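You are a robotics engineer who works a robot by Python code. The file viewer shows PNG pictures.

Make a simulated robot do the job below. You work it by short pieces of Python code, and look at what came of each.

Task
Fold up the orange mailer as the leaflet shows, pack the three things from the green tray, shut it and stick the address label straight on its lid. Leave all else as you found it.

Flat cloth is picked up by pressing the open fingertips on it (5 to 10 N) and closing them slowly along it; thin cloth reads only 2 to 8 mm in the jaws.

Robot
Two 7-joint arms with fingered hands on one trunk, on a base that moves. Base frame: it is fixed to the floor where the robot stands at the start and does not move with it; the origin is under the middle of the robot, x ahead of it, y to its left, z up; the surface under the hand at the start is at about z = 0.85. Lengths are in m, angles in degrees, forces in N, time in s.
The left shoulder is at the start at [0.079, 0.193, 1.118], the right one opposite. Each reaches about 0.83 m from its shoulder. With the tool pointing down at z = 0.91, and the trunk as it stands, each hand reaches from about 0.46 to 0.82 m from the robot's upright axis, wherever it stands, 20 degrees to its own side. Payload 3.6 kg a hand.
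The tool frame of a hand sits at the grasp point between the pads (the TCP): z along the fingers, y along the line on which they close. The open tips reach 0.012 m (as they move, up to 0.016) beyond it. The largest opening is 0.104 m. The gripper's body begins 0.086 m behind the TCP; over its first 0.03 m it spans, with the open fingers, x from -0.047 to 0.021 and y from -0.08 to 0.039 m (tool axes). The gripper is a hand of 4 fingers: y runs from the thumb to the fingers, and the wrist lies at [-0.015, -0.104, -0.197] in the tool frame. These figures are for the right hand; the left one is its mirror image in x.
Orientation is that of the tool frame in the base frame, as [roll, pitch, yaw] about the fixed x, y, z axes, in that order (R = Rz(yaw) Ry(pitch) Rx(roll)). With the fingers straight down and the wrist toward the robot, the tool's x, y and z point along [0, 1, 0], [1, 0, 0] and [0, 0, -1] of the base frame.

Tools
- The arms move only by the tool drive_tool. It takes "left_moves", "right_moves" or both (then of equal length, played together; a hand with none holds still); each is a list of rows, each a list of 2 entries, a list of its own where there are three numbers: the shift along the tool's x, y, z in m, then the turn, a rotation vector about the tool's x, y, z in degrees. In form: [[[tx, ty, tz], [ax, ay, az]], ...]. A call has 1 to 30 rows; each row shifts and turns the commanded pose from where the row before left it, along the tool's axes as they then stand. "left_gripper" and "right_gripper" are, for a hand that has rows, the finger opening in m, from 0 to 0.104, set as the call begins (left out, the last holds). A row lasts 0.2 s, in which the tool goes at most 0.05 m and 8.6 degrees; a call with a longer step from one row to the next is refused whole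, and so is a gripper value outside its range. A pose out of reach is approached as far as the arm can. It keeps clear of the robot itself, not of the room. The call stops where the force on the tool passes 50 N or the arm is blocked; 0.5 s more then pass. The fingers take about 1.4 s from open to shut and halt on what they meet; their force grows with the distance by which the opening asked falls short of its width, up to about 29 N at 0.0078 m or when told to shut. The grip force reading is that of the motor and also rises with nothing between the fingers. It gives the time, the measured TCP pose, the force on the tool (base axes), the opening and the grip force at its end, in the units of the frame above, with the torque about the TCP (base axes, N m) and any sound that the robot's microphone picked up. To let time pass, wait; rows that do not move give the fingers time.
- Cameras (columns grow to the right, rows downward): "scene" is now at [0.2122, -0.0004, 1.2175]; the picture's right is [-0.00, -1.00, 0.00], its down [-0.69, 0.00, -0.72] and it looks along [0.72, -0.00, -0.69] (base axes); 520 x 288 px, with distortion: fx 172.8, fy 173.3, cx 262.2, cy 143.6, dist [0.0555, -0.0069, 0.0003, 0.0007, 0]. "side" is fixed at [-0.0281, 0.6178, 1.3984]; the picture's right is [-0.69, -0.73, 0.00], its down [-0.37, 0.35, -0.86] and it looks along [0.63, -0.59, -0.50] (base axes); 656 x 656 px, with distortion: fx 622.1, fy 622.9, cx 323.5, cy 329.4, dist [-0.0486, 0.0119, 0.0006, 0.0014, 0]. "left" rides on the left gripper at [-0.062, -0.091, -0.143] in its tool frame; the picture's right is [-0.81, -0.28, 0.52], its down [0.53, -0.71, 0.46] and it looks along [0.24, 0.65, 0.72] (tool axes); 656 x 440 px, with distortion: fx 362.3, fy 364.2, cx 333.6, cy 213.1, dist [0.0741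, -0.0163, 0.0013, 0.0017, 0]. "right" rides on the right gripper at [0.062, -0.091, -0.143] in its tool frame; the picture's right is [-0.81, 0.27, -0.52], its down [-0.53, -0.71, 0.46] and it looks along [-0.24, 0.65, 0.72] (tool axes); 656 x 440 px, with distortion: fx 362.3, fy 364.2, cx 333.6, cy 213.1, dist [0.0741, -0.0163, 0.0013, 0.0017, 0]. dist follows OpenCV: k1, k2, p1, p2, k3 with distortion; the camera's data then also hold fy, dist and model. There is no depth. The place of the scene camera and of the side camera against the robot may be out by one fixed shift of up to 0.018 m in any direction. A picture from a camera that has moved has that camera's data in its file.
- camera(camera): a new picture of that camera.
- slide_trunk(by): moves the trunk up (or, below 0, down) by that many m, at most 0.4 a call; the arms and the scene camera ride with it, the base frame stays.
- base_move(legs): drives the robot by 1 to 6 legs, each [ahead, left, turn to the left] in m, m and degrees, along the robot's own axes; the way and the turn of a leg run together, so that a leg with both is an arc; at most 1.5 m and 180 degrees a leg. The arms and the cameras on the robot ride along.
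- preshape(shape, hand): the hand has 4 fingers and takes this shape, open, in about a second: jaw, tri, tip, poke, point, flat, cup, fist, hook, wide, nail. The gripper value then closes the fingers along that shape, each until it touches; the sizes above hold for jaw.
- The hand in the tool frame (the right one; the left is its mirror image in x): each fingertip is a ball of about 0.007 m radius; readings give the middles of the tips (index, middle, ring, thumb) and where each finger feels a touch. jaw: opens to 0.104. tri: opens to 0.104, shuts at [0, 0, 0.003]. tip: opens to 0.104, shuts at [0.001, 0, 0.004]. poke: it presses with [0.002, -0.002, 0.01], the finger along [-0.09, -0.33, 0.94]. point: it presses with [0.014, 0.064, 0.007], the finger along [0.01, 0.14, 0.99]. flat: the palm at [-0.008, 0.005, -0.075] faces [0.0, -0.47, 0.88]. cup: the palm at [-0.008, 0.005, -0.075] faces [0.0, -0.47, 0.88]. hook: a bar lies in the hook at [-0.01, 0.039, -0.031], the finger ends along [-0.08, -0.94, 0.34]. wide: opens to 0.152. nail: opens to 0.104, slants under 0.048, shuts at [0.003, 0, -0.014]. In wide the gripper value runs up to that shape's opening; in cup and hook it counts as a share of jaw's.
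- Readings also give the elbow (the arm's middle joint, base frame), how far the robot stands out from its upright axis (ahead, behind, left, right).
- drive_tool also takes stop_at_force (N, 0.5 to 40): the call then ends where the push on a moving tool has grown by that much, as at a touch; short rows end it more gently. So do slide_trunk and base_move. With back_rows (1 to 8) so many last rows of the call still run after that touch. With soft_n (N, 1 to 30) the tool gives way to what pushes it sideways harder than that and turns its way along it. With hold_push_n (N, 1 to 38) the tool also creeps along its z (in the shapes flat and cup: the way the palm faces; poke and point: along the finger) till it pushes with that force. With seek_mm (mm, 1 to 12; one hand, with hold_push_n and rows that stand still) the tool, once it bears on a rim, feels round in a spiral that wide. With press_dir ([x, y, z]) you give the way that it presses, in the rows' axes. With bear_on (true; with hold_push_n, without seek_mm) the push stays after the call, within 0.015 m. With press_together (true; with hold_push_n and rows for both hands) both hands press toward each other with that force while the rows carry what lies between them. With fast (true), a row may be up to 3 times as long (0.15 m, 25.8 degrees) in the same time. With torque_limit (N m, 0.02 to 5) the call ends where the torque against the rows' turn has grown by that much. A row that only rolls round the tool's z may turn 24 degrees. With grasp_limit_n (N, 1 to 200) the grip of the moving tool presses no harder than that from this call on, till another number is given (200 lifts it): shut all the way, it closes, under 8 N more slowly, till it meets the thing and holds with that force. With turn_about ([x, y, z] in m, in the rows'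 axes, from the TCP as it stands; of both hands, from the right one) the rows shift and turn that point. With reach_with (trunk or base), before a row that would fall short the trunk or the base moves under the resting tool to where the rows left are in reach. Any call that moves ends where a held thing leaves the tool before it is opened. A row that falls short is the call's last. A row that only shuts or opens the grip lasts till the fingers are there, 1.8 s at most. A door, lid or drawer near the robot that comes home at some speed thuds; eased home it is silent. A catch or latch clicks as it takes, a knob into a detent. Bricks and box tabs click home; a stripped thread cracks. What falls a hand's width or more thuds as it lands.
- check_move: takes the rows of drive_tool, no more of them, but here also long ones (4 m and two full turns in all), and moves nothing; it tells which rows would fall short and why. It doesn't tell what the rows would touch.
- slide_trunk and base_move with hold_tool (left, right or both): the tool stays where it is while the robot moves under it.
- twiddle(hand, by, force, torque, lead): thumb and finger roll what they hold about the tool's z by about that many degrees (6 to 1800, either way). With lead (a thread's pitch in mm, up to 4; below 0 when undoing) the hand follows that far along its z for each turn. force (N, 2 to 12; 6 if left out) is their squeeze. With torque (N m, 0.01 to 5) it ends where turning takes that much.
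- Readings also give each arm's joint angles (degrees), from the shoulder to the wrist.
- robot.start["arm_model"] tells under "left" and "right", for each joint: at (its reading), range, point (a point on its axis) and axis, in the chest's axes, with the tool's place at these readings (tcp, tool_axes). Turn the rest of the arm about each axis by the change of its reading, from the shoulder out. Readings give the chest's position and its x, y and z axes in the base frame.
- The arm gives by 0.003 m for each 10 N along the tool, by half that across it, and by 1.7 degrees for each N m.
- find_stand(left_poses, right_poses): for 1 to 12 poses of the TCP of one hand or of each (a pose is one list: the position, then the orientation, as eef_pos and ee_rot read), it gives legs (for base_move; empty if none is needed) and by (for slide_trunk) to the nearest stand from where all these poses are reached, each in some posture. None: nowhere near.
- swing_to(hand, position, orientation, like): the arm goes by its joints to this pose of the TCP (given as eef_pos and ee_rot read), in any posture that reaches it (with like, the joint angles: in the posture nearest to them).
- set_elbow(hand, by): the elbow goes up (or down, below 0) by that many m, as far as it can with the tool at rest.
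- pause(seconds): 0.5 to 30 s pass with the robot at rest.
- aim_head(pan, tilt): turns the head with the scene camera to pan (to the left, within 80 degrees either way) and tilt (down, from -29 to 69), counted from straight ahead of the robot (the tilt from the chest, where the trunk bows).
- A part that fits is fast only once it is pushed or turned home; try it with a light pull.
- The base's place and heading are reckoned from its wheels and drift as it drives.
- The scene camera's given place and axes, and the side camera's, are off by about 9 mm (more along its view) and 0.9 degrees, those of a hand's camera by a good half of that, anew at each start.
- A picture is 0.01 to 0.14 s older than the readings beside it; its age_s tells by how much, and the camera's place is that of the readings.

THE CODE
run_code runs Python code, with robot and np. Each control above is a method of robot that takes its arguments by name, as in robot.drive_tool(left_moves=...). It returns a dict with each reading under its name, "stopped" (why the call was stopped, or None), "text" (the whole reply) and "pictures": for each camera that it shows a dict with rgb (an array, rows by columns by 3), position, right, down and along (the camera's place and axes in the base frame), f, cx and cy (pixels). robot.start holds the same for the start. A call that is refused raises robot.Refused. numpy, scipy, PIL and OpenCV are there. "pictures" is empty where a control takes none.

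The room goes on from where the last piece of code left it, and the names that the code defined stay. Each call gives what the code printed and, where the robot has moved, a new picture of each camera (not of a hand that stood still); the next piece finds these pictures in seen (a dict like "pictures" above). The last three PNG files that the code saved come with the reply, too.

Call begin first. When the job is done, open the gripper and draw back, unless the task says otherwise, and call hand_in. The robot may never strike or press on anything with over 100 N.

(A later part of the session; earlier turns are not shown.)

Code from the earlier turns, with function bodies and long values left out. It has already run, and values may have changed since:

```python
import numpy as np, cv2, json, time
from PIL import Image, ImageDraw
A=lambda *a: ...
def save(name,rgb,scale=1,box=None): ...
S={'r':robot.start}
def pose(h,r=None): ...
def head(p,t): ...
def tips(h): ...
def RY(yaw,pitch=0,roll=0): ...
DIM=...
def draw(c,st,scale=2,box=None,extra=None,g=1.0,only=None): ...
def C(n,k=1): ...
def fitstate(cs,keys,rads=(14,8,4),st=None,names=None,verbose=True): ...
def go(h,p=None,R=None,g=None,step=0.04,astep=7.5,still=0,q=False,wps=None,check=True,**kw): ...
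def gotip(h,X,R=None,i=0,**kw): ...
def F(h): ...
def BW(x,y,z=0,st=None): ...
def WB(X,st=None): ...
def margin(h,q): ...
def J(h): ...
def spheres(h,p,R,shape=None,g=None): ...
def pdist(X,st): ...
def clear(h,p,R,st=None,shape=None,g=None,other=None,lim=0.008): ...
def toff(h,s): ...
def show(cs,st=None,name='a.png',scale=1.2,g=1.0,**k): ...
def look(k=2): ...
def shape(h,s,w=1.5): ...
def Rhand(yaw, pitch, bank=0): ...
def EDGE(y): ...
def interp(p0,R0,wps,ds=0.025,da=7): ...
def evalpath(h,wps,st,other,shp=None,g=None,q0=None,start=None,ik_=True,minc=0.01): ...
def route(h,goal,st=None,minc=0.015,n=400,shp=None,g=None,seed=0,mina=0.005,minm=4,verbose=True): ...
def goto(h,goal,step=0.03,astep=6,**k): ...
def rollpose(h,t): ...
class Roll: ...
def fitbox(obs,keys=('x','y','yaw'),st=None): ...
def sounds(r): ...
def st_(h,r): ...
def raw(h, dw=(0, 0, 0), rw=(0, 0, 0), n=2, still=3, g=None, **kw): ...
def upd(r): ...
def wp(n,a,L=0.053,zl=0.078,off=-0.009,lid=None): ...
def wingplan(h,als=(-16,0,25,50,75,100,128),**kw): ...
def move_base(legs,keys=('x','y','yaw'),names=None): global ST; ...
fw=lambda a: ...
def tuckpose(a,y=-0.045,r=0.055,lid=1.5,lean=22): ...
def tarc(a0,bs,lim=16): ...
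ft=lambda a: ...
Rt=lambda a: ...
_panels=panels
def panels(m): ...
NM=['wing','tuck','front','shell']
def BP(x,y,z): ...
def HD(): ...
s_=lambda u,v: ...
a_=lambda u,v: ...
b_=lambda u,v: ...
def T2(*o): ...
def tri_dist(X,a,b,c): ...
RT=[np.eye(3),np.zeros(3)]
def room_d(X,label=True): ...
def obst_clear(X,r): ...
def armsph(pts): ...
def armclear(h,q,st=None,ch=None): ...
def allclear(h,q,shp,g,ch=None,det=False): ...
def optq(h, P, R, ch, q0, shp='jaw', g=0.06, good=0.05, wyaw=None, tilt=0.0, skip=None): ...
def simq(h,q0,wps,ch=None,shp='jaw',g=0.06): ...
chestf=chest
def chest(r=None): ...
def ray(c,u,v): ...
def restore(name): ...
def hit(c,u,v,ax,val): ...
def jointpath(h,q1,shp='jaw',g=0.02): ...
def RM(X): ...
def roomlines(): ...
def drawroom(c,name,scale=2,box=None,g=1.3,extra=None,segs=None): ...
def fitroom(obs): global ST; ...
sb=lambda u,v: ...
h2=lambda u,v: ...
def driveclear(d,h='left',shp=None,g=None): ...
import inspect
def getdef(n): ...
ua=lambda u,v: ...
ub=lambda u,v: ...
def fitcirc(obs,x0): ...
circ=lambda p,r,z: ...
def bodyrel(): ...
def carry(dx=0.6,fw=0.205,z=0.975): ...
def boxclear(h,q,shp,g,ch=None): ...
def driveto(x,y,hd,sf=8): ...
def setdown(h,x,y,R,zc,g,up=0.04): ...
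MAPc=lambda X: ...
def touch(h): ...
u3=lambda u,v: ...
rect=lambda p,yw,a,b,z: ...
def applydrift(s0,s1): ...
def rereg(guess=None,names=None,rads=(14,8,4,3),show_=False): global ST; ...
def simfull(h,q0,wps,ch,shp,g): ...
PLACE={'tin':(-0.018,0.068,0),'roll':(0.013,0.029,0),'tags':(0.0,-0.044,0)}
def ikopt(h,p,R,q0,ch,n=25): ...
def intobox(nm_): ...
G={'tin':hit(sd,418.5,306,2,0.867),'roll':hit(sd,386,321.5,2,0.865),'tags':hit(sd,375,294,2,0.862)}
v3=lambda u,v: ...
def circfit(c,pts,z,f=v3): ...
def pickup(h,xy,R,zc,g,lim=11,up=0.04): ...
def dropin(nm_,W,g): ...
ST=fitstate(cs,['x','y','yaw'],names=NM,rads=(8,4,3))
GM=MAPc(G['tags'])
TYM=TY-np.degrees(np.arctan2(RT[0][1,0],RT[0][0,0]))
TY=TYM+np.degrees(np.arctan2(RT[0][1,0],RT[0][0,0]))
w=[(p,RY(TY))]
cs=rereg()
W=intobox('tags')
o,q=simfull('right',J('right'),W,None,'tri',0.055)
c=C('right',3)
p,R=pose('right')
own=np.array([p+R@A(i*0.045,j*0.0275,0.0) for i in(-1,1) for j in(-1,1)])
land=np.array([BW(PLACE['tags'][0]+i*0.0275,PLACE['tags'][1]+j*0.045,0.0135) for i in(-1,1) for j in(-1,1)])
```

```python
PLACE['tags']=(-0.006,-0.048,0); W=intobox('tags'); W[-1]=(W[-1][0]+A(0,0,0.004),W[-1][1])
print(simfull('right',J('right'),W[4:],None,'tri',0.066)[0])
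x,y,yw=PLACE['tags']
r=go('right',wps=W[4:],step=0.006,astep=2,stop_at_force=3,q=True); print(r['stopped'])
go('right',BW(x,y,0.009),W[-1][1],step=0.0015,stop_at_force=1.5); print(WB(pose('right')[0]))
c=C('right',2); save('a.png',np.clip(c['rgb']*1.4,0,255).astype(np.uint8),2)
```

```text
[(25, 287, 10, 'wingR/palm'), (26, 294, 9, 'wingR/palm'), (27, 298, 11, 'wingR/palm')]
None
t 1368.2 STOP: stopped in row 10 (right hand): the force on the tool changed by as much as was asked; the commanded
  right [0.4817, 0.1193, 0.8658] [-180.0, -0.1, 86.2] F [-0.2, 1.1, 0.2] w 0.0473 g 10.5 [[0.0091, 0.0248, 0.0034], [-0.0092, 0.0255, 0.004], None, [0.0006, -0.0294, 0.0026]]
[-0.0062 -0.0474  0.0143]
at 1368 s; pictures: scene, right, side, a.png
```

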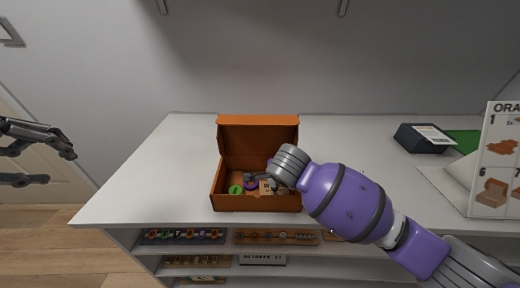

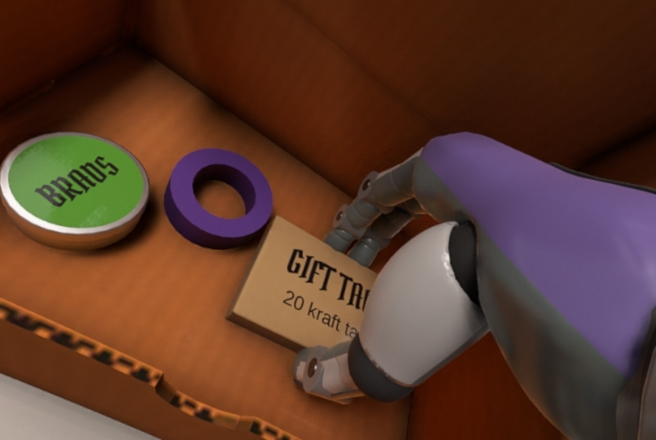

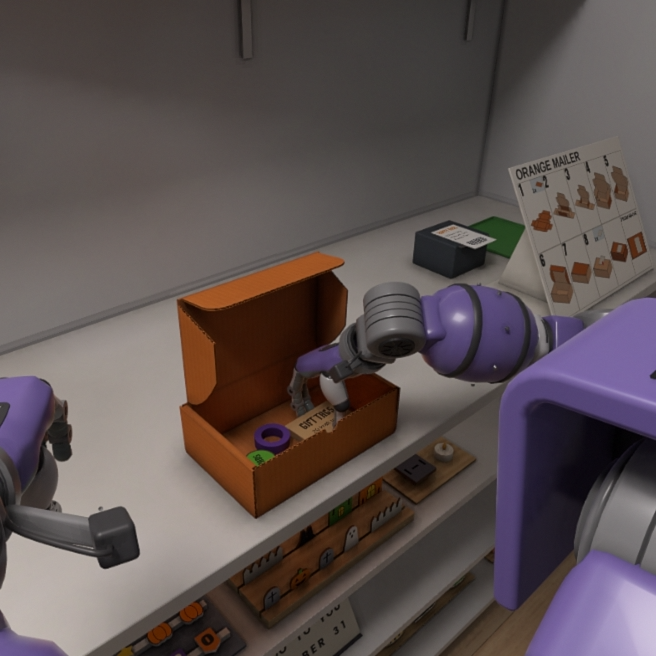

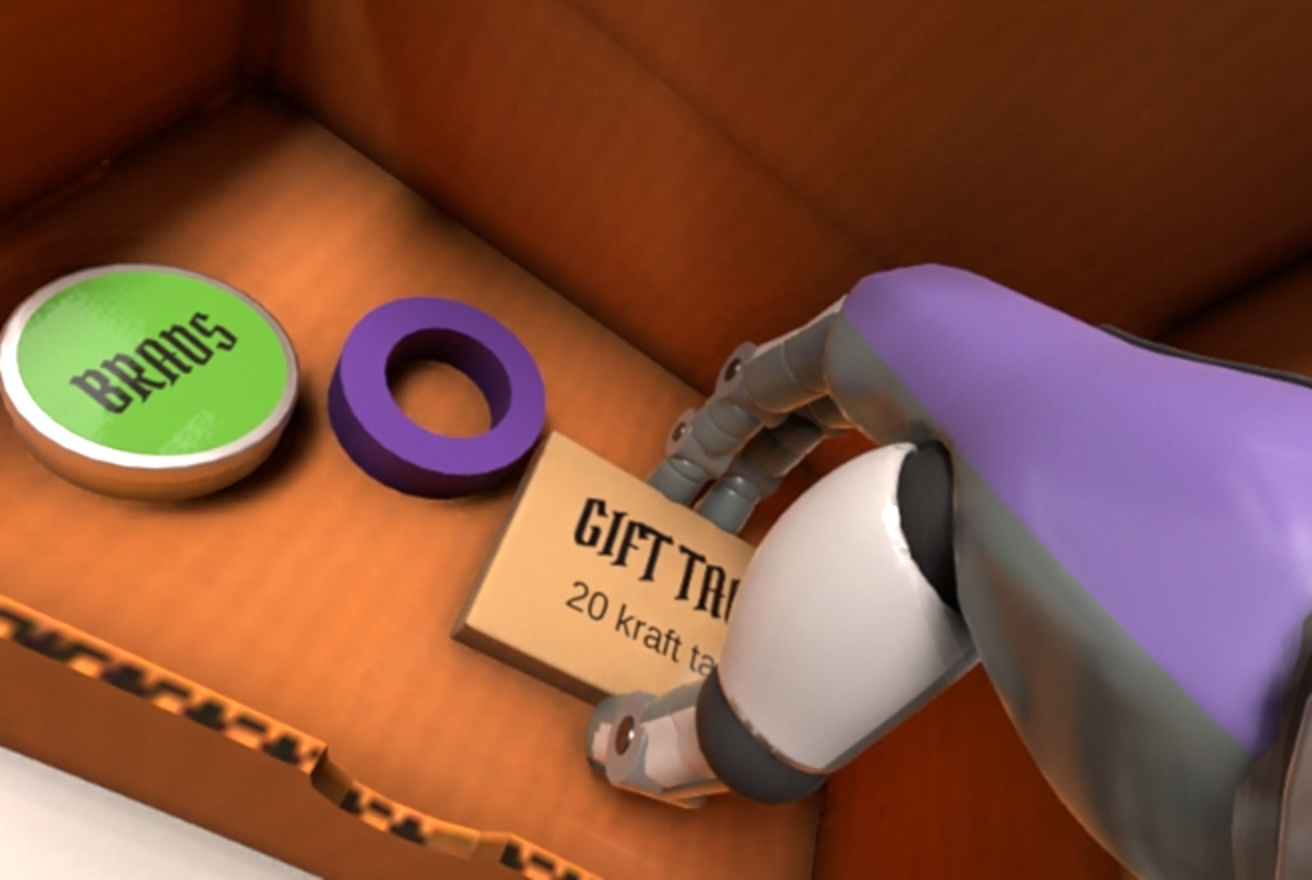

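```python
raw('right',(0,0,0.001),n=1,still=4,g=0.066)
go('right',wps=W[3:6][::-1],step=0.012,astep=4,q=True)
w=[(W[2][0]+A(0,0,0.005),W[2][1]),(BW(-0.07,-0.17,0.13),Rhand(10,30)),(BW(-0.07,-0.25,0.14),Rhand(35,25))]; print(simfull('right',J('right'),w,None,'tri',0.04))
go('right',wps=w,g=0.03,step=0.02,q=True)
cs=look(3); ST=fitstate(cs,['x','y','yaw','lid','tuck','wingL','wingR'],names=NM,rads=(6,3))
show(cs,ST,'b.png',scale=1.0); save('a.png',np.clip(cs[3]['rgb']*1.3,0,255).astype(np.uint8),2)
d=getdef('panels'); print(d[-1][0]); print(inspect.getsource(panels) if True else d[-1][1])
```

```text
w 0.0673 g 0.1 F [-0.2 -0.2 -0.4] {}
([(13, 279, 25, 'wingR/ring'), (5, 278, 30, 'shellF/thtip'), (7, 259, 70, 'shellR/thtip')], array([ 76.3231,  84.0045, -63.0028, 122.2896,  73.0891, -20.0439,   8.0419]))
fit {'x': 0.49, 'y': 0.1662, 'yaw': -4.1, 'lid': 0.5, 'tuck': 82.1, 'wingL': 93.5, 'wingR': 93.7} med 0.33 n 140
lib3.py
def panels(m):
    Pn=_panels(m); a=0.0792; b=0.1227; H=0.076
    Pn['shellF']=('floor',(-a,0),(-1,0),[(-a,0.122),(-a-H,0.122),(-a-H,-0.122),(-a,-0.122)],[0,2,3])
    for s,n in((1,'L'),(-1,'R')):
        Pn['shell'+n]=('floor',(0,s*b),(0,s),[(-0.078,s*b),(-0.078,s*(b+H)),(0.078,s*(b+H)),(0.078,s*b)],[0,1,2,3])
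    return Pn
at 1376 s; pictures: scene, right, side, b.png, a.png
```

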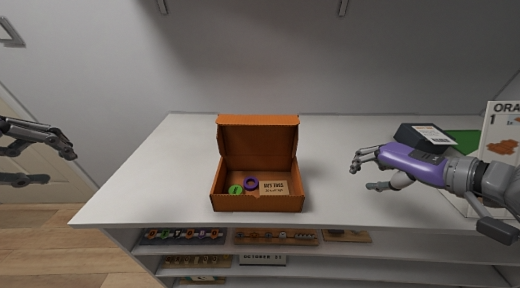

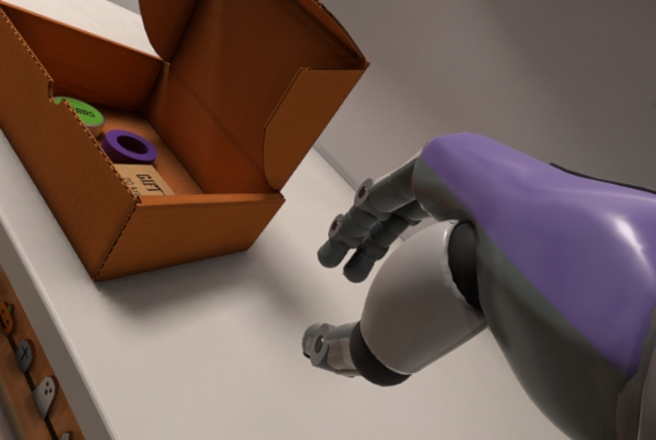

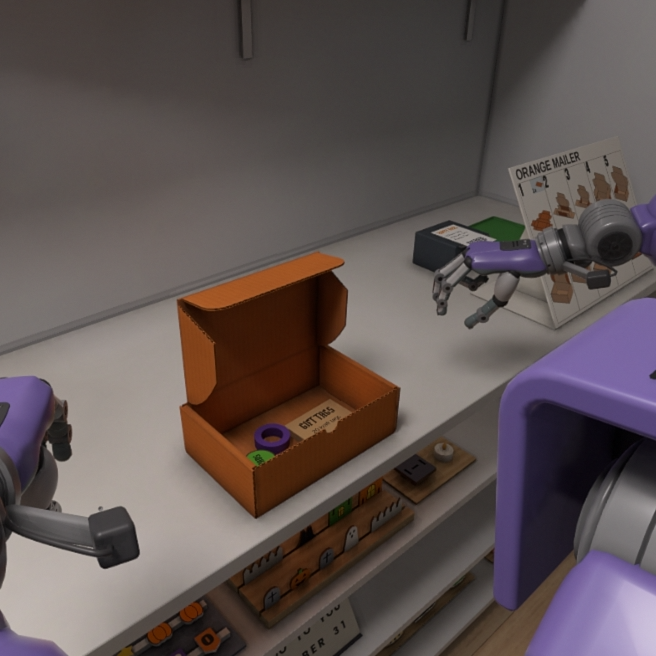

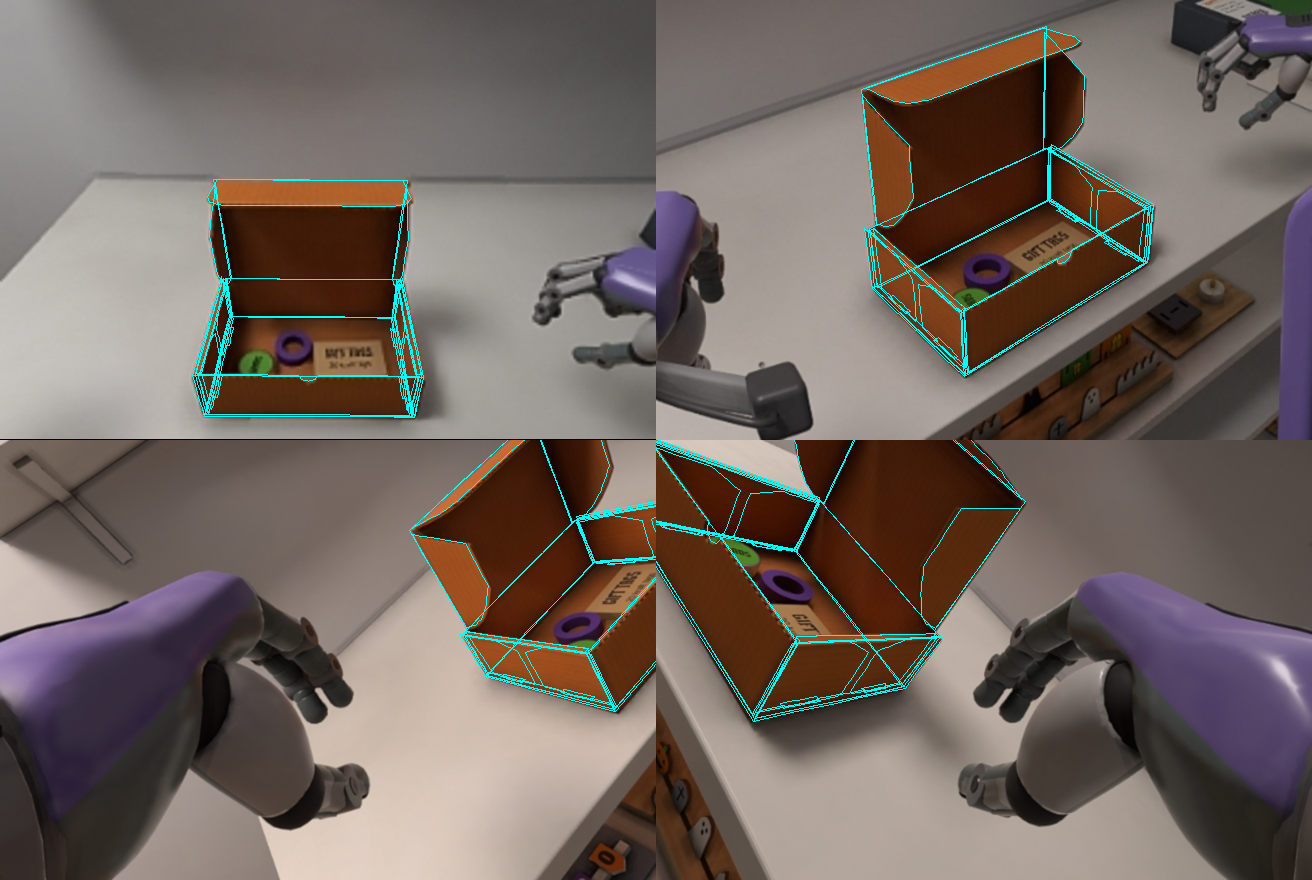

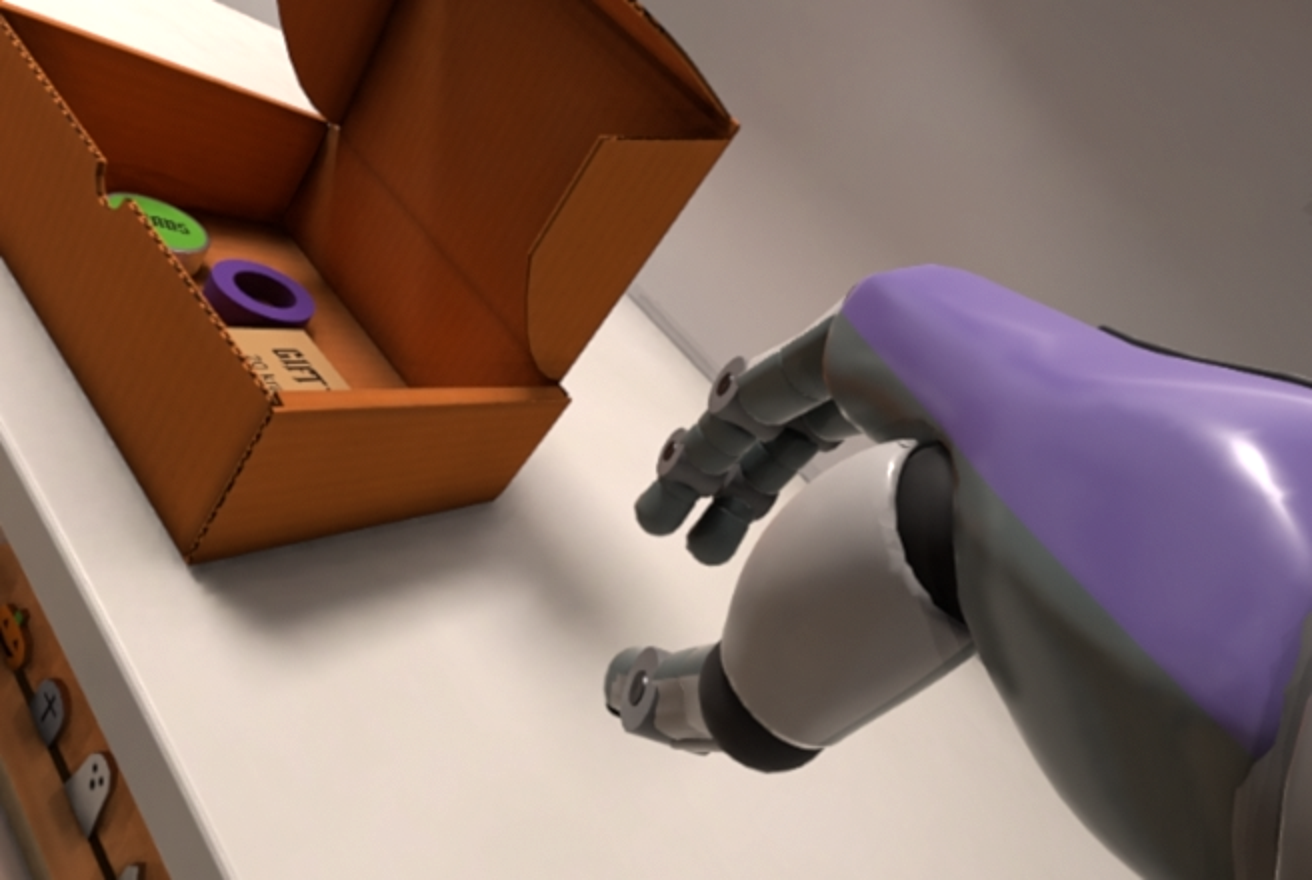

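```python
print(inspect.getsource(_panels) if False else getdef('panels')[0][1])
HB=A(DIM['d'],DIM['Hb']); LL=DIM['Ll']; TH_=0.0022   # outer face is this far from the model plane
def lidpts(th,ph,a,b,rad=0.0072):
    t=np.radians(th); u=np.radians(th+ph); T=HB+LL*A(-np.sin(t),np.cos(t))
    Fp=T+a*A(np.sin(t),-np.cos(t))+(TH_+rad)*A(np.cos(t),np.sin(t))
    Tp=T+b*A(-np.sin(u),np.cos(u))+(TH_+rad)*A(np.cos(u),np.sin(u))
    return T,Fp,Tp
FO=lambda g:A(0,g/2+0.008,0.0043)
def pullpose(th,pitch,a=0.025,y=0.0,g=0.104,gap=0.0,ph=82):
    R=Rhand(0,pitch); st=dict(ST,lid=th,tuck=ph); T,Fp,_=lidpts(th,ph,a,0); t=np.radians(th); n=BW(np.cos(t),0,np.sin(t))-BW(0,0,0)
    p=BW(Fp[0],y,Fp[1])-R@FO(g)
    for i in range(6):
        X,r,nm=spheres('right',p,R,'tri',g); m=np.isin(nm,['index','itip','mid']); D=pdist(X[m],st); d=(np.minimum(D['lid'],D['tuck'])-r[m]).min()-0.0007
        Ls=(X[m]-BW(HB[0],0,HB[1]))@n
        if i==0: p=p+n*0.03; continue
        p=p-n*(d-gap)
    return p,R,st
for th,pi in ((0,12),(15,14),(30,16),(45,16),(55,14)):
    p,R,st=pullpose(th,pi); print(th,WB(p).round(3),'tip',WB(p+R@FO(0.104)).round(3),lidpts(th,82,0.025,0)[1].round(3),clear('right',p,R,st,'tri',0.104,lim=0.015))
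for th,ph in ((55,82),(55,95),(55,105),(55,113),(63,113),(70,110)):
    T,Fp,Tp=lidpts(th,ph,0.025,0.033); d=Fp-Tp; print(th,ph,T.round(3),Fp.round(3),Tp.round(3),'pitch',np.degrees(np.arctan2(d[1],d[0])).round(),'g',(np.linalg.norm(d)-0.015).round(3),'tip',(T+DIM['Lt']*A(-np.sin(np.radians(th+ph)),np.cos(np.radians(th+ph)))).round(3))
```

```text
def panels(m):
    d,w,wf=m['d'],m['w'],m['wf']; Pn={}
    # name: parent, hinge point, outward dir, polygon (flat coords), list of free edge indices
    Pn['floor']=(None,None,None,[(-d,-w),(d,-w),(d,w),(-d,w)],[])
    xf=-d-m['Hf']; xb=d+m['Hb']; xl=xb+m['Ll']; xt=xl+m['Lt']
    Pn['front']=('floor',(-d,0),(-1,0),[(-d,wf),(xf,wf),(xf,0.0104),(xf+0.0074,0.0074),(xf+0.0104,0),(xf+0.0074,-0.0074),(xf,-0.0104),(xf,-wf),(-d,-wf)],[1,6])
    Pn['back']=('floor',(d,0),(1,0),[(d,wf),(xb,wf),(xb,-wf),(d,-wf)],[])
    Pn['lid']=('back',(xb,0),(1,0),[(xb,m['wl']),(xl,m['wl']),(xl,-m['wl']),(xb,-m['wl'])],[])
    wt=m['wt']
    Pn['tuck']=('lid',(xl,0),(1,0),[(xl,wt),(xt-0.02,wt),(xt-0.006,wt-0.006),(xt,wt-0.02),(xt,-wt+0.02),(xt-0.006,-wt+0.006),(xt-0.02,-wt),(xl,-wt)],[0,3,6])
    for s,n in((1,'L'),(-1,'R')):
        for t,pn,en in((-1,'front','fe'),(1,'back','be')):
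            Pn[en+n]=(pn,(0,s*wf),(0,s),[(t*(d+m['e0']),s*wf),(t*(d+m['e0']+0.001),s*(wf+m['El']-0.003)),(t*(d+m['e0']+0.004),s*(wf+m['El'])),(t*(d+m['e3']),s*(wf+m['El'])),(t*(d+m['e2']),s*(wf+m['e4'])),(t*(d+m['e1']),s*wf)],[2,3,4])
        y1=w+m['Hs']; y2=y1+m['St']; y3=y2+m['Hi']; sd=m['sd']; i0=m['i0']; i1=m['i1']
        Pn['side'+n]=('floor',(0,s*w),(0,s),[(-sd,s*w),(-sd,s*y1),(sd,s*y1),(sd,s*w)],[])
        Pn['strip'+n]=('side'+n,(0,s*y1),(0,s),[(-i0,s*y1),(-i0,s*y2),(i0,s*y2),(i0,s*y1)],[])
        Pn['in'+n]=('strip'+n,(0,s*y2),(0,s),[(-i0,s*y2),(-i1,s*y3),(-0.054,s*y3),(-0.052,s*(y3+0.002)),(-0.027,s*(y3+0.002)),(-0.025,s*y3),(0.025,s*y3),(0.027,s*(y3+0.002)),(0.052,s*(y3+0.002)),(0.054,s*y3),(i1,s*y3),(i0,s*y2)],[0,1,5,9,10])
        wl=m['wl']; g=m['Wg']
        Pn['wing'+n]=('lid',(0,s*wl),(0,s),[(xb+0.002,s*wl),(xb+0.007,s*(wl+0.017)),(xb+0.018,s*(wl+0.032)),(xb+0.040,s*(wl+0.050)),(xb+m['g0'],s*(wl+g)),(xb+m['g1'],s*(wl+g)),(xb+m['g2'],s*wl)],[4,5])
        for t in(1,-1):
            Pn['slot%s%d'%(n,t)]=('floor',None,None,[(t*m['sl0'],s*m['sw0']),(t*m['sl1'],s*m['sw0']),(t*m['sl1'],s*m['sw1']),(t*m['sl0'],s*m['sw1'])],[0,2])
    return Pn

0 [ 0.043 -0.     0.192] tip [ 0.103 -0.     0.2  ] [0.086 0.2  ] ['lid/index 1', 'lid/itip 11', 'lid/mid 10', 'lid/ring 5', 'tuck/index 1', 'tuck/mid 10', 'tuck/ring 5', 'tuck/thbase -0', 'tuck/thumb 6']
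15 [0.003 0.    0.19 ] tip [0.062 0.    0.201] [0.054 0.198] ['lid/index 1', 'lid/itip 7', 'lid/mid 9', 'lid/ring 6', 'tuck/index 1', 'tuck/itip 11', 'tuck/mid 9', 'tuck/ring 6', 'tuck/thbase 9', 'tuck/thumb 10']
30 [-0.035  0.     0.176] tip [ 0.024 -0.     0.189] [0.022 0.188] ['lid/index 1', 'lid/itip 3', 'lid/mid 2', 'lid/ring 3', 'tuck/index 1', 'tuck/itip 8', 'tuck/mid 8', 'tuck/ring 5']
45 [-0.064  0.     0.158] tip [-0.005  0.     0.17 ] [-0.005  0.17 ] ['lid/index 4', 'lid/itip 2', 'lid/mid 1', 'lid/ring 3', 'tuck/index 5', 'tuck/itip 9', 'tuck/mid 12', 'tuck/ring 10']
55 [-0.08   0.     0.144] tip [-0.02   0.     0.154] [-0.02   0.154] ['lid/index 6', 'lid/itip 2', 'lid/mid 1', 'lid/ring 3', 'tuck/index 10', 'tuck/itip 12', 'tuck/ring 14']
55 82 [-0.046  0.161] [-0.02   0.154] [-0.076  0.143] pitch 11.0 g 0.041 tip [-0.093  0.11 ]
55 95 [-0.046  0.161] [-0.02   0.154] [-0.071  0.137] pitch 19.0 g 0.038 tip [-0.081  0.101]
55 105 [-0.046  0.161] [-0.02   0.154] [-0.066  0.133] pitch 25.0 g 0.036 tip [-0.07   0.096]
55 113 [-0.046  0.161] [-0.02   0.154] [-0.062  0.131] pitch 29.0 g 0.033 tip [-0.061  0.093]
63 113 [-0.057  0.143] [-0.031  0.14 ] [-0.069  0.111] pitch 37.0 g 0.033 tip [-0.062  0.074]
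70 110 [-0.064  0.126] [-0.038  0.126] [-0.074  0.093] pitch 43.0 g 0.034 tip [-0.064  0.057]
at 1376 s; pictures: none, as the robot has not moved
```

```python
def pinchpose(th,ph,a=0.024,b=0.033,y=0.0):
    T,Fp,Tp=lidpts(th,ph,a,b); d=Fp-Tp; pi=np.degrees(np.arctan2(d[1],d[0])); g=np.linalg.norm(d)-0.015; R=Rhand(0,pi); m=(Fp+Tp)/2
    return BW(m[0],y,m[1])-R@A(0,0,0.0037),R,g
YP=-0.01
PULL=[(0,0,0.018),(10,4,0.019),(20,8,0.02),(30,10,0.022),(42,11,0.023),(54,11,0.024)]
for th,pi,a in PULL:
    p,R,st=pullpose(th,pi,a,YP); print(th,[c for c in clear('right',p,R,st,'tri',0.104,lim=0.025) if 'th' in c.split('/')[1] or 'palm' in c])
seq=[(pullpose(0,0,0.018,YP)[0]+A(0,0,0.045),Rhand(0,0))]+[pullpose(th,pi,a,YP)[:2] for th,pi,a in PULL]+[pinchpose(55,108,y=YP)[:2],pinchpose(70,108,y=YP)[:2],pullpose(90,30,0.024,YP,g=0.08)[:2]]
HOLD=BW(0.02,0.1205,0.0785+0.007)
for bx,by,cz in ((-0.07,0.19,1.207),(-0.05,0.22,1.25),(-0.02,0.22,1.3),(-0.05,0.26,1.25),(0.0,0.25,1.3),(-0.04,0.24,1.27)):
    ch0=chestf(bx,by,-4,cz); q,e=ikopt('right',*seq[0],A(70,45,-45,100,40,-70,30),ch0); o,q2=simq('right',q,seq[1:],ch=ch0,shp='tri')
    res=[]
    for yw,pi in ((-50,45),(-65,45),(-80,45)):
        R=Rhand(yw,pi); ql,el=ikopt('left',HOLD-R@toff('left','poke'),R,A(50,60,-35,100,70,-50,0),ch0); res.append(round(margin('left',ql)) if el<1e-3 else -99)
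    print(bx,by,cz,round(e,4),round(margin('right',q)),[x[0] for x in o],q.round(),res)
for yw,pi in ((-50,45),(-65,45),(-80,45),(-65,35),(-65,55)):
    R=Rhand(yw,pi); print(yw,pi,sorted(set(sum([[c for c in clear('left',HOLD-R@toff('left','poke'),R,dict(ST,lid=t),'poke',0.0,lim=0.012) if c.split('/')[0] in('lid','wingL','table') or not c.split('/')[1].startswith('itip')] for t in (20,70,90)],[]))))
```

```text
0 ['tuck/thbase 16', 'tuck/thtip 20', 'tuck/thumb 15']
10 ['tuck/thbase 22', 'tuck/thtip 19', 'tuck/thumb 17']
20 ['tuck/thtip 21', 'tuck/thumb 20']
30 ['tuck/thtip 24', 'tuck/thumb 24']
42 []
54 []
-0.07 0.19 1.207 0.0 35 [37, 36, 34, 29, 24, 21, 20, 9, 10] [130.  19. -92.  86.  70. -80.  70.] [51, 52, 36]
-0.05 0.22 1.25 0.0 39 [41, 40, 33, 27, 22, 19, 19, 13, 14] [120.  24. -95.  91.  66. -76.  71.] [56, 50, 38]
-0.02 0.22 1.3 0.0 43 [44, 41, 33, 27, 23, 21, 22, 14, 16] [109.  25. -99.  94.  61. -72.  76.] [51, 47, 32]
-0.05 0.26 1.25 0.0 40 [42, 39, 30, 24, 19, 16, 16, 17, 18] [120.  30. -95.  94.  66. -75.  68.] [55, 50, 42]
0.0 0.25 1.3 0.0 42 [43, 34, 26, 21, 17, 15, 15, 15, 16] [108.  32. -98. 101.  59. -73.  76.] [53, 49, 42]
-0.04 0.24 1.27 0.0 41 [43, 40, 31, 26, 21, 18, 18, 16, 18] [115.  27. -96.  93.  64. -74.  71.] [54, 50, 39]
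-50 45 ['lid/index 5', 'lid/itip 6', 'lid/itip 8', 'wingL/index 5', 'wingL/index 8', 'wingL/itip 4', 'wingL/itip 7', 'wingL/itip 8']
-65 45 ['lid/index 6', 'lid/itip 6', 'lid/itip 8', 'wingL/index 6', 'wingL/index 8', 'wingL/itip 4', 'wingL/itip 7', 'wingL/itip 8']
-80 45 ['lid/index 6', 'lid/itip 6', 'lid/itip 8', 'wingL/index 6', 'wingL/index 9', 'wingL/itip 4', 'wingL/itip 7', 'wingL/itip 8']
-65 35 ['lid/index 4', 'lid/itip 4', 'lid/itip 8', 'wingL/index 4', 'wingL/index 6', 'wingL/itip 4', 'wingL/itip 7', 'wingL/itip 8', 'wingL/mid 8']
-65 55 ['lid/index 7', 'lid/itip 6', 'lid/itip 8', 'wingL/index 10', 'wingL/index 7', 'wingL/itip 4', 'wingL/itip 7', 'wingL/itip 8']
at 1376 s; pictures: none, as the robot has not moved
```

```python
r=upd(robot.slide_trunk(by=1.25-chest()[0][2])); print(r['stopped'],chest()[0])
driveto(-0.06,0.22,-4); head(0,42); cs=rereg()
shape('left','poke',0.6)
RH=Rhand(-65,45); HOLD=BW(0.02,0.1205,0.0785+0.007); po=toff('left','poke'); print(po,S['r']['left_fingertips'])
w=[(HOLD+A(-0.02,0.07,0.05)-RH@po,RH),(HOLD+A(0,0.004,0.015)-RH@po,RH)]
print(simfull('left',J('left'),w,None,'poke',0.0))
go('left',wps=w,step=0.025,still=2); print(WB(tips('left'))[0],J('left'))
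cs=look(2); show(cs,ST,'b.png',scale=1.0)
```

```text
None [-0.0428  0.1876  1.2543]
base [-0.0612, 0.2203, -4.1] None None {}
fit {'x': 0.4899, 'y': 0.1664, 'yaw': -4.2} med 0.29 n 47
fit {'x': 0.4905, 'y': 0.1655, 'yaw': -3.1} med 0.48 n 93
drift 0.0007 -0.0009 1.09
[-0.002   0.002   0.0035] [[-0.0031, 0.0005, 0.0029], [0.0096, -0.0044, -0.0467], [0.0245, -0.0069, -0.0546], [-0.0059, -0.0034, -0.0407]]
([(24, 343, 77, 'wingL/itip'), (45, 363, 14, 'wingL/index')], array([ 46.8416,  21.5482,  -6.7587,  73.6993,  99.4481, -65.8603, -76.1699]))
  left [0.5175, 0.294, 0.9528] [135.0, -0.1, 21.8] F [1.0, -1.2, -0.1] w 0.0 g 0.0 
[0.0183 0.1263 0.0996] [ 46.5  21.3  -6.3  74.   99.  -66.1 -76.2]
at 1386 s; pictures: scene, right, left, side, b.png
```

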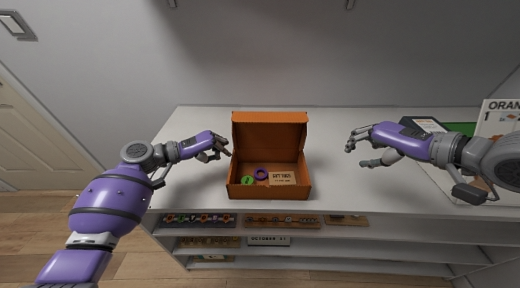

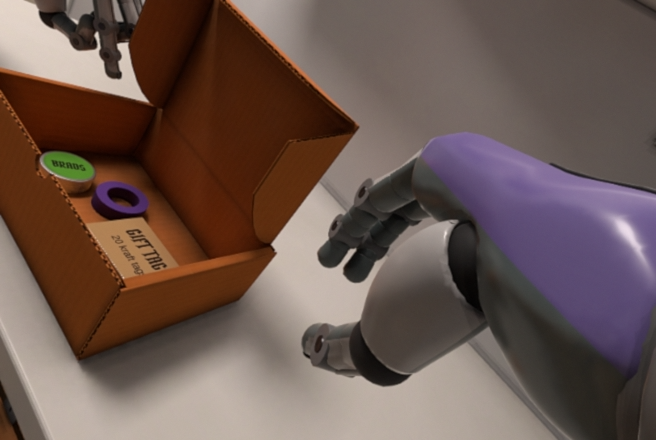

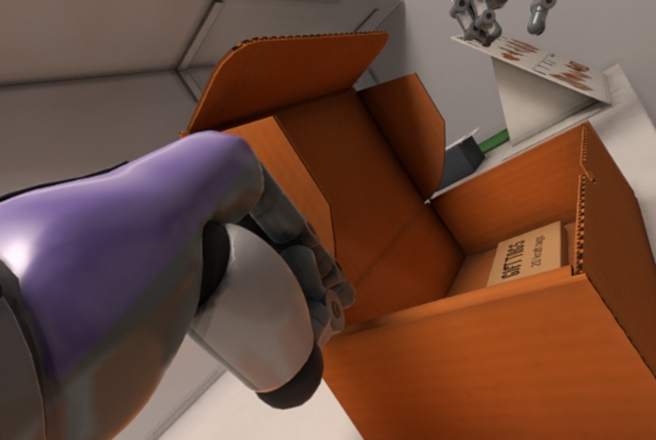

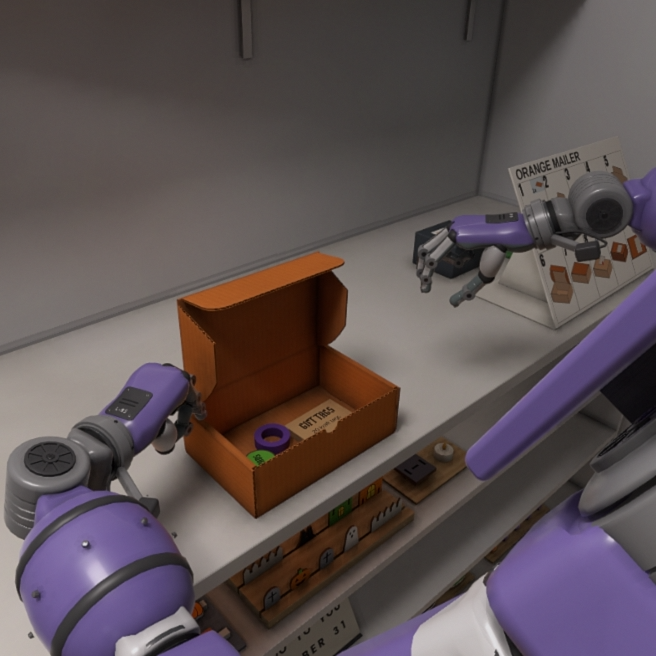

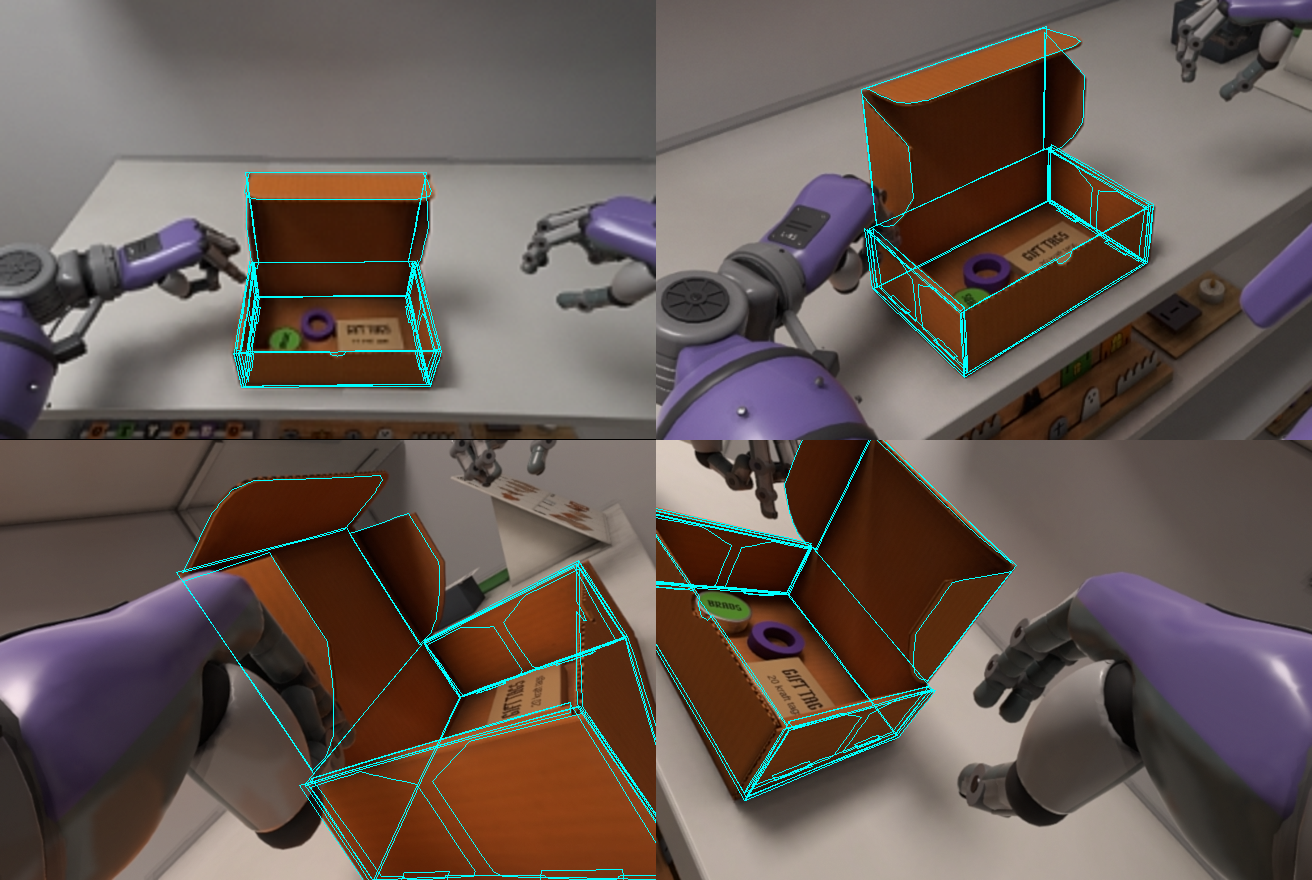

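```python
cs=rereg(rads=(8,5,3)); cs=look(3); ST=fitstate(cs,['x','y','yaw','lid','tuck','wingL','wingR'],names=NM,rads=(4,3))
show(cs,ST,'b.png',scale=1.0); print(WB(tips('left'))[0])
a1=np.array(draw(cs[3],None,6,(90,20,210,140),g=1.5)); a2=np.array(draw(cs[3],None,6,(210,170,330,290),g=1.5)); Image.fromarray(np.hstack([a1,a2])).save('a.png')
```

```text
fit {'x': 0.4907, 'y': 0.1655, 'yaw': -3.0} med 0.27 n 41
fit {'x': 0.4879, 'y': 0.1664, 'yaw': -4.3} med 0.52 n 97
drift -0.0028 0.0009 -1.22
fit {'x': 0.4879, 'y': 0.1663, 'yaw': -4.3, 'lid': 0.6, 'tuck': 81.4, 'wingL': 93.4, 'wingR': 94.2} med 0.47 n 135
[0.0182 0.1261 0.0996]
at 1386 s; pictures: b.png, a.png
```

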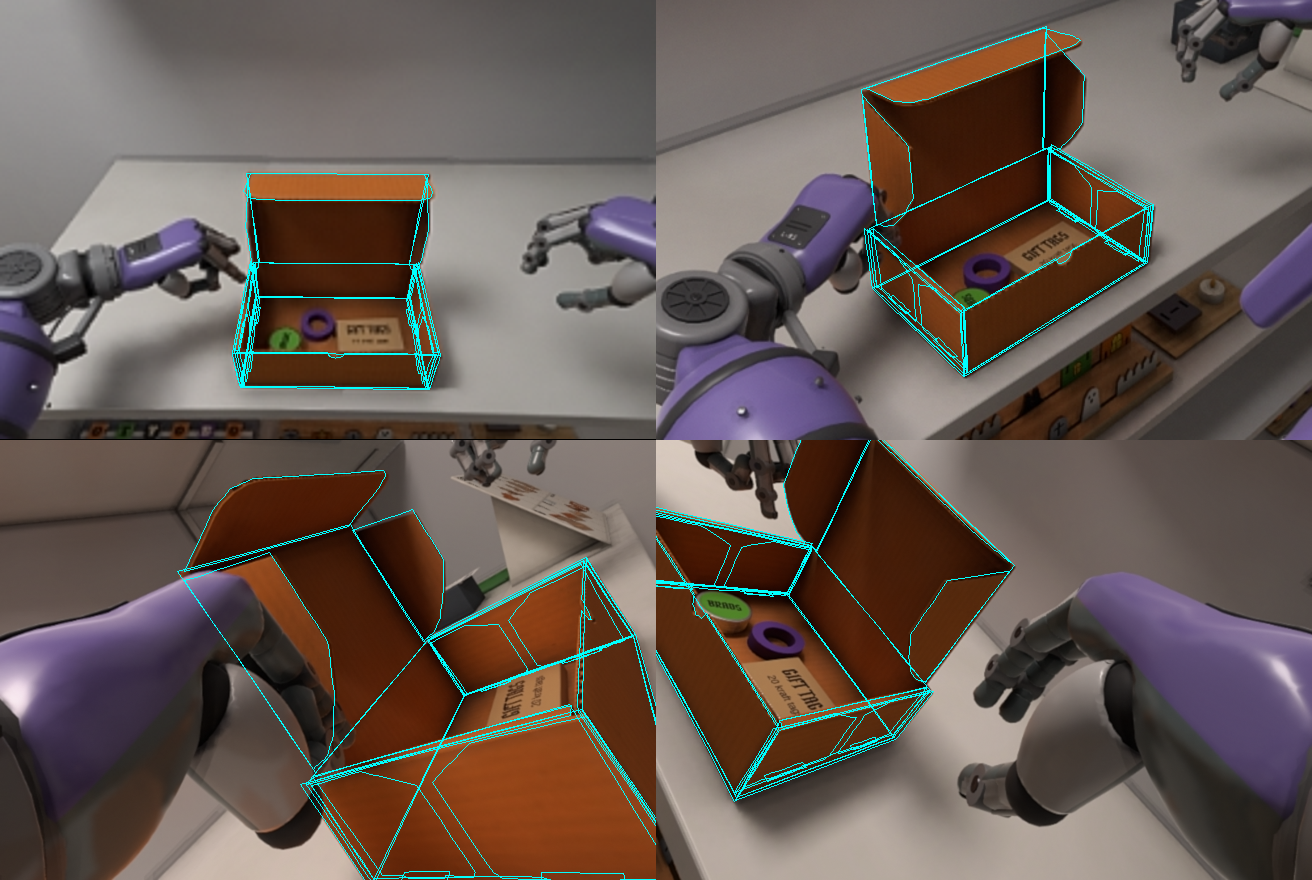

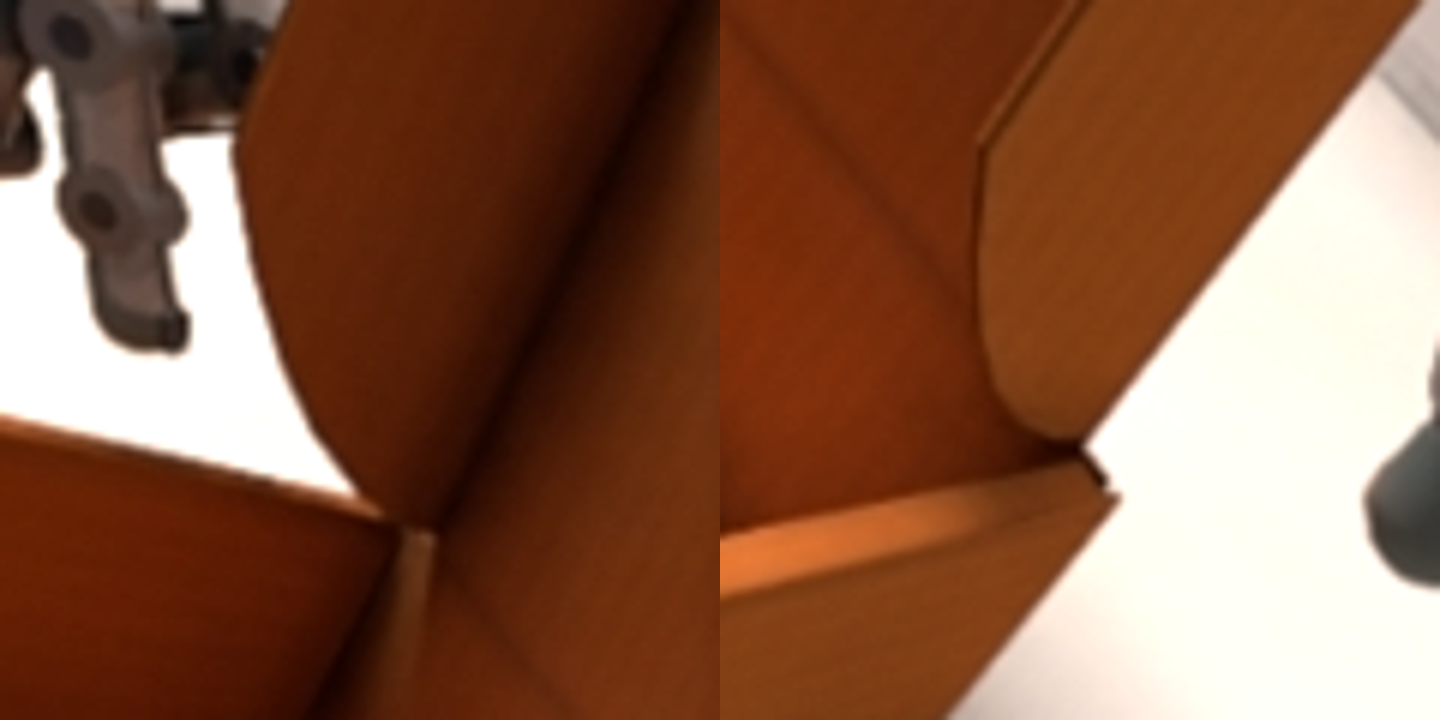

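```python
RH=pose('left')[1]
gotip('left',BW(0.02,0.1195,0.091),RH,step=0.004,q=True); print(WB(tips('left'))[0])
gotip('left',BW(0.02,0.1195,0.080),RH,step=0.0015,stop_at_force=2.5); print(WB(tips('left'))[0])
tc=touch('left'); p,R=pose('left')
if tc and tc[0]: print('contact',WB(p+R@A(tc[0])))
cs=look(1); save('a.png',np.clip(cs[2]['rgb']*1.5,0,255).astype(np.uint8),5,(250,200,450,380))
```

```text
[0.0196 0.12   0.0907]
t 1388.9 STOP: stopped in row 8 (left hand): the force on the tool changed by as much as was asked; the commanded p
  left [0.519, 0.2876, 0.9349] [134.9, -0.2, 21.9] F [0.7, -1.0, 0.5] w 0.0 g 0.1 [[-0.0021, -0.0021, 0.008], None, None, None]
[0.0215 0.1205 0.0821]
contact [0.0219 0.1186 0.0763]
at 1389 s; pictures: scene, left, side, a.png
```

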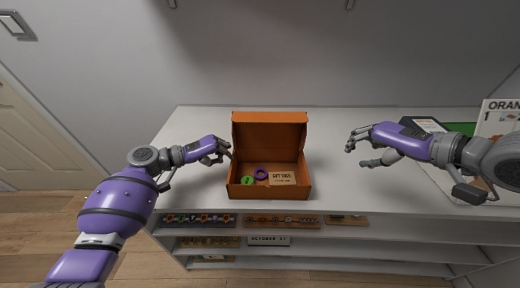

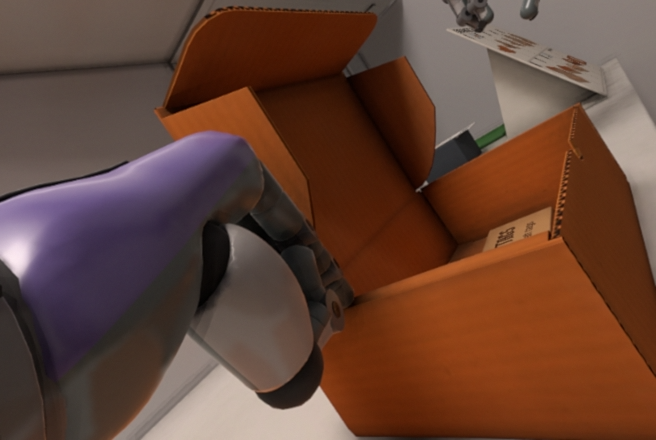

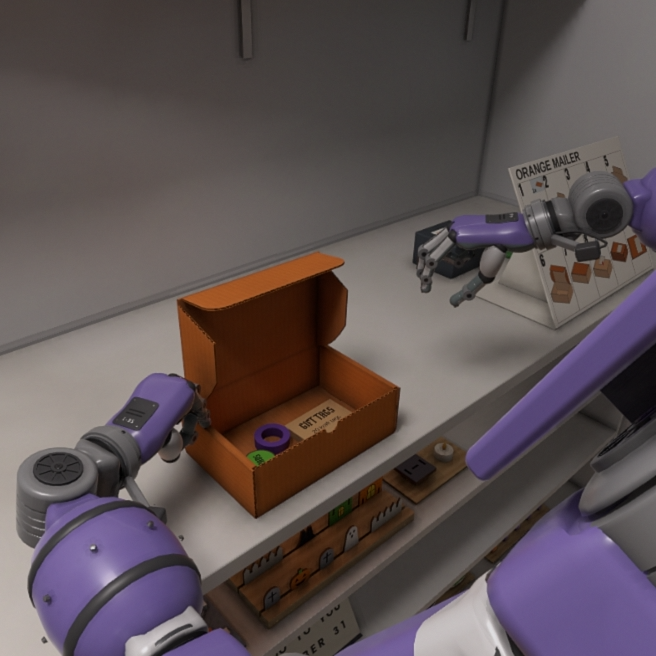

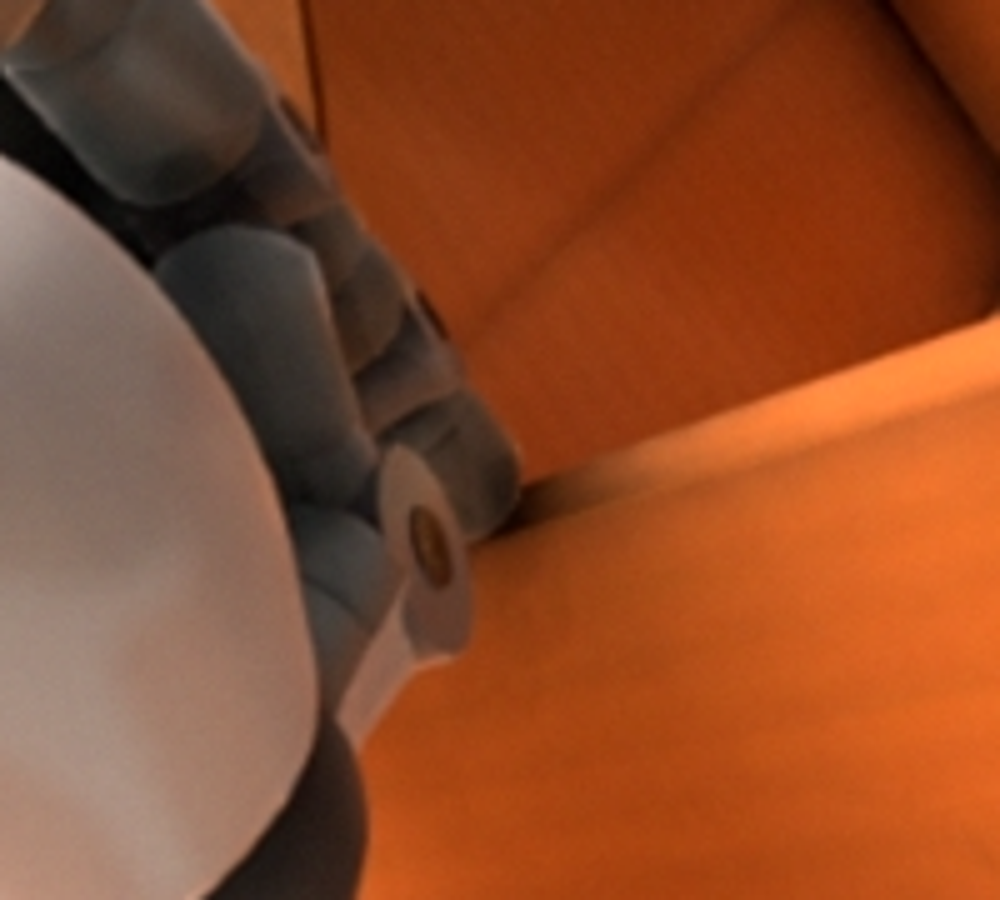

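```python
r=go('left',still=8,hold_push_n=9,bear_on=True,press_dir=(pose('left')[1].T@A(0,0,-1)).tolist(),q=True); print('hold',F('left'),WB(tips('left'))[0])
YP=0.0
p0,R0,_=pullpose(0.6,0,0.018,YP,gap=0.005)
w=[(BW(-0.02,-0.22,0.27),Rhand(15,20)),(p0+A(0,-0.03,0.075),Rhand(3,8)),(p0+A(0,0,0.045),R0)]
o,q=simfull('right',J('right'),w+[(p0,R0)],None,'tri',0.104); print(o,q.round(),J('right'))
print(simq('right',q,[pullpose(th,pi,a,YP)[:2] for th,pi,a in PULL]+[pinchpose(55,108,y=YP)[:2],pinchpose(70,108,y=YP)[:2],pullpose(90,30,0.024,YP,g=0.08)[:2]],shp='tri'))
```

```text
hold [ 0.8 -0.2  9. ] [0.0211 0.1204 0.082 ]
[(21, 282, 77, 'wingR/itip'), (19, 216, 41, 'tuck/thtip'), (16, 221, 26, 'tuck/mid'), (17, 239, 6, 'tuck/index')] [ 88.  15. -57.  90.  34. -95.  54.] [ 49.9  78.  -39.1 119.3  74.1 -25.6   2.9]
([(19, 272, 257), (17, 293, 275), (16, 334, 304), (15, 333, 330), (13, 330, 357), (13, 328, 385), (16, 325, 393), (22, 325, 410), (24, 329, 459)], array([ 61.5726,  28.3652, -85.0096, 120.318 , -23.0249, -90.1414,  85.2809]))
at 1391 s; pictures: scene, side
```

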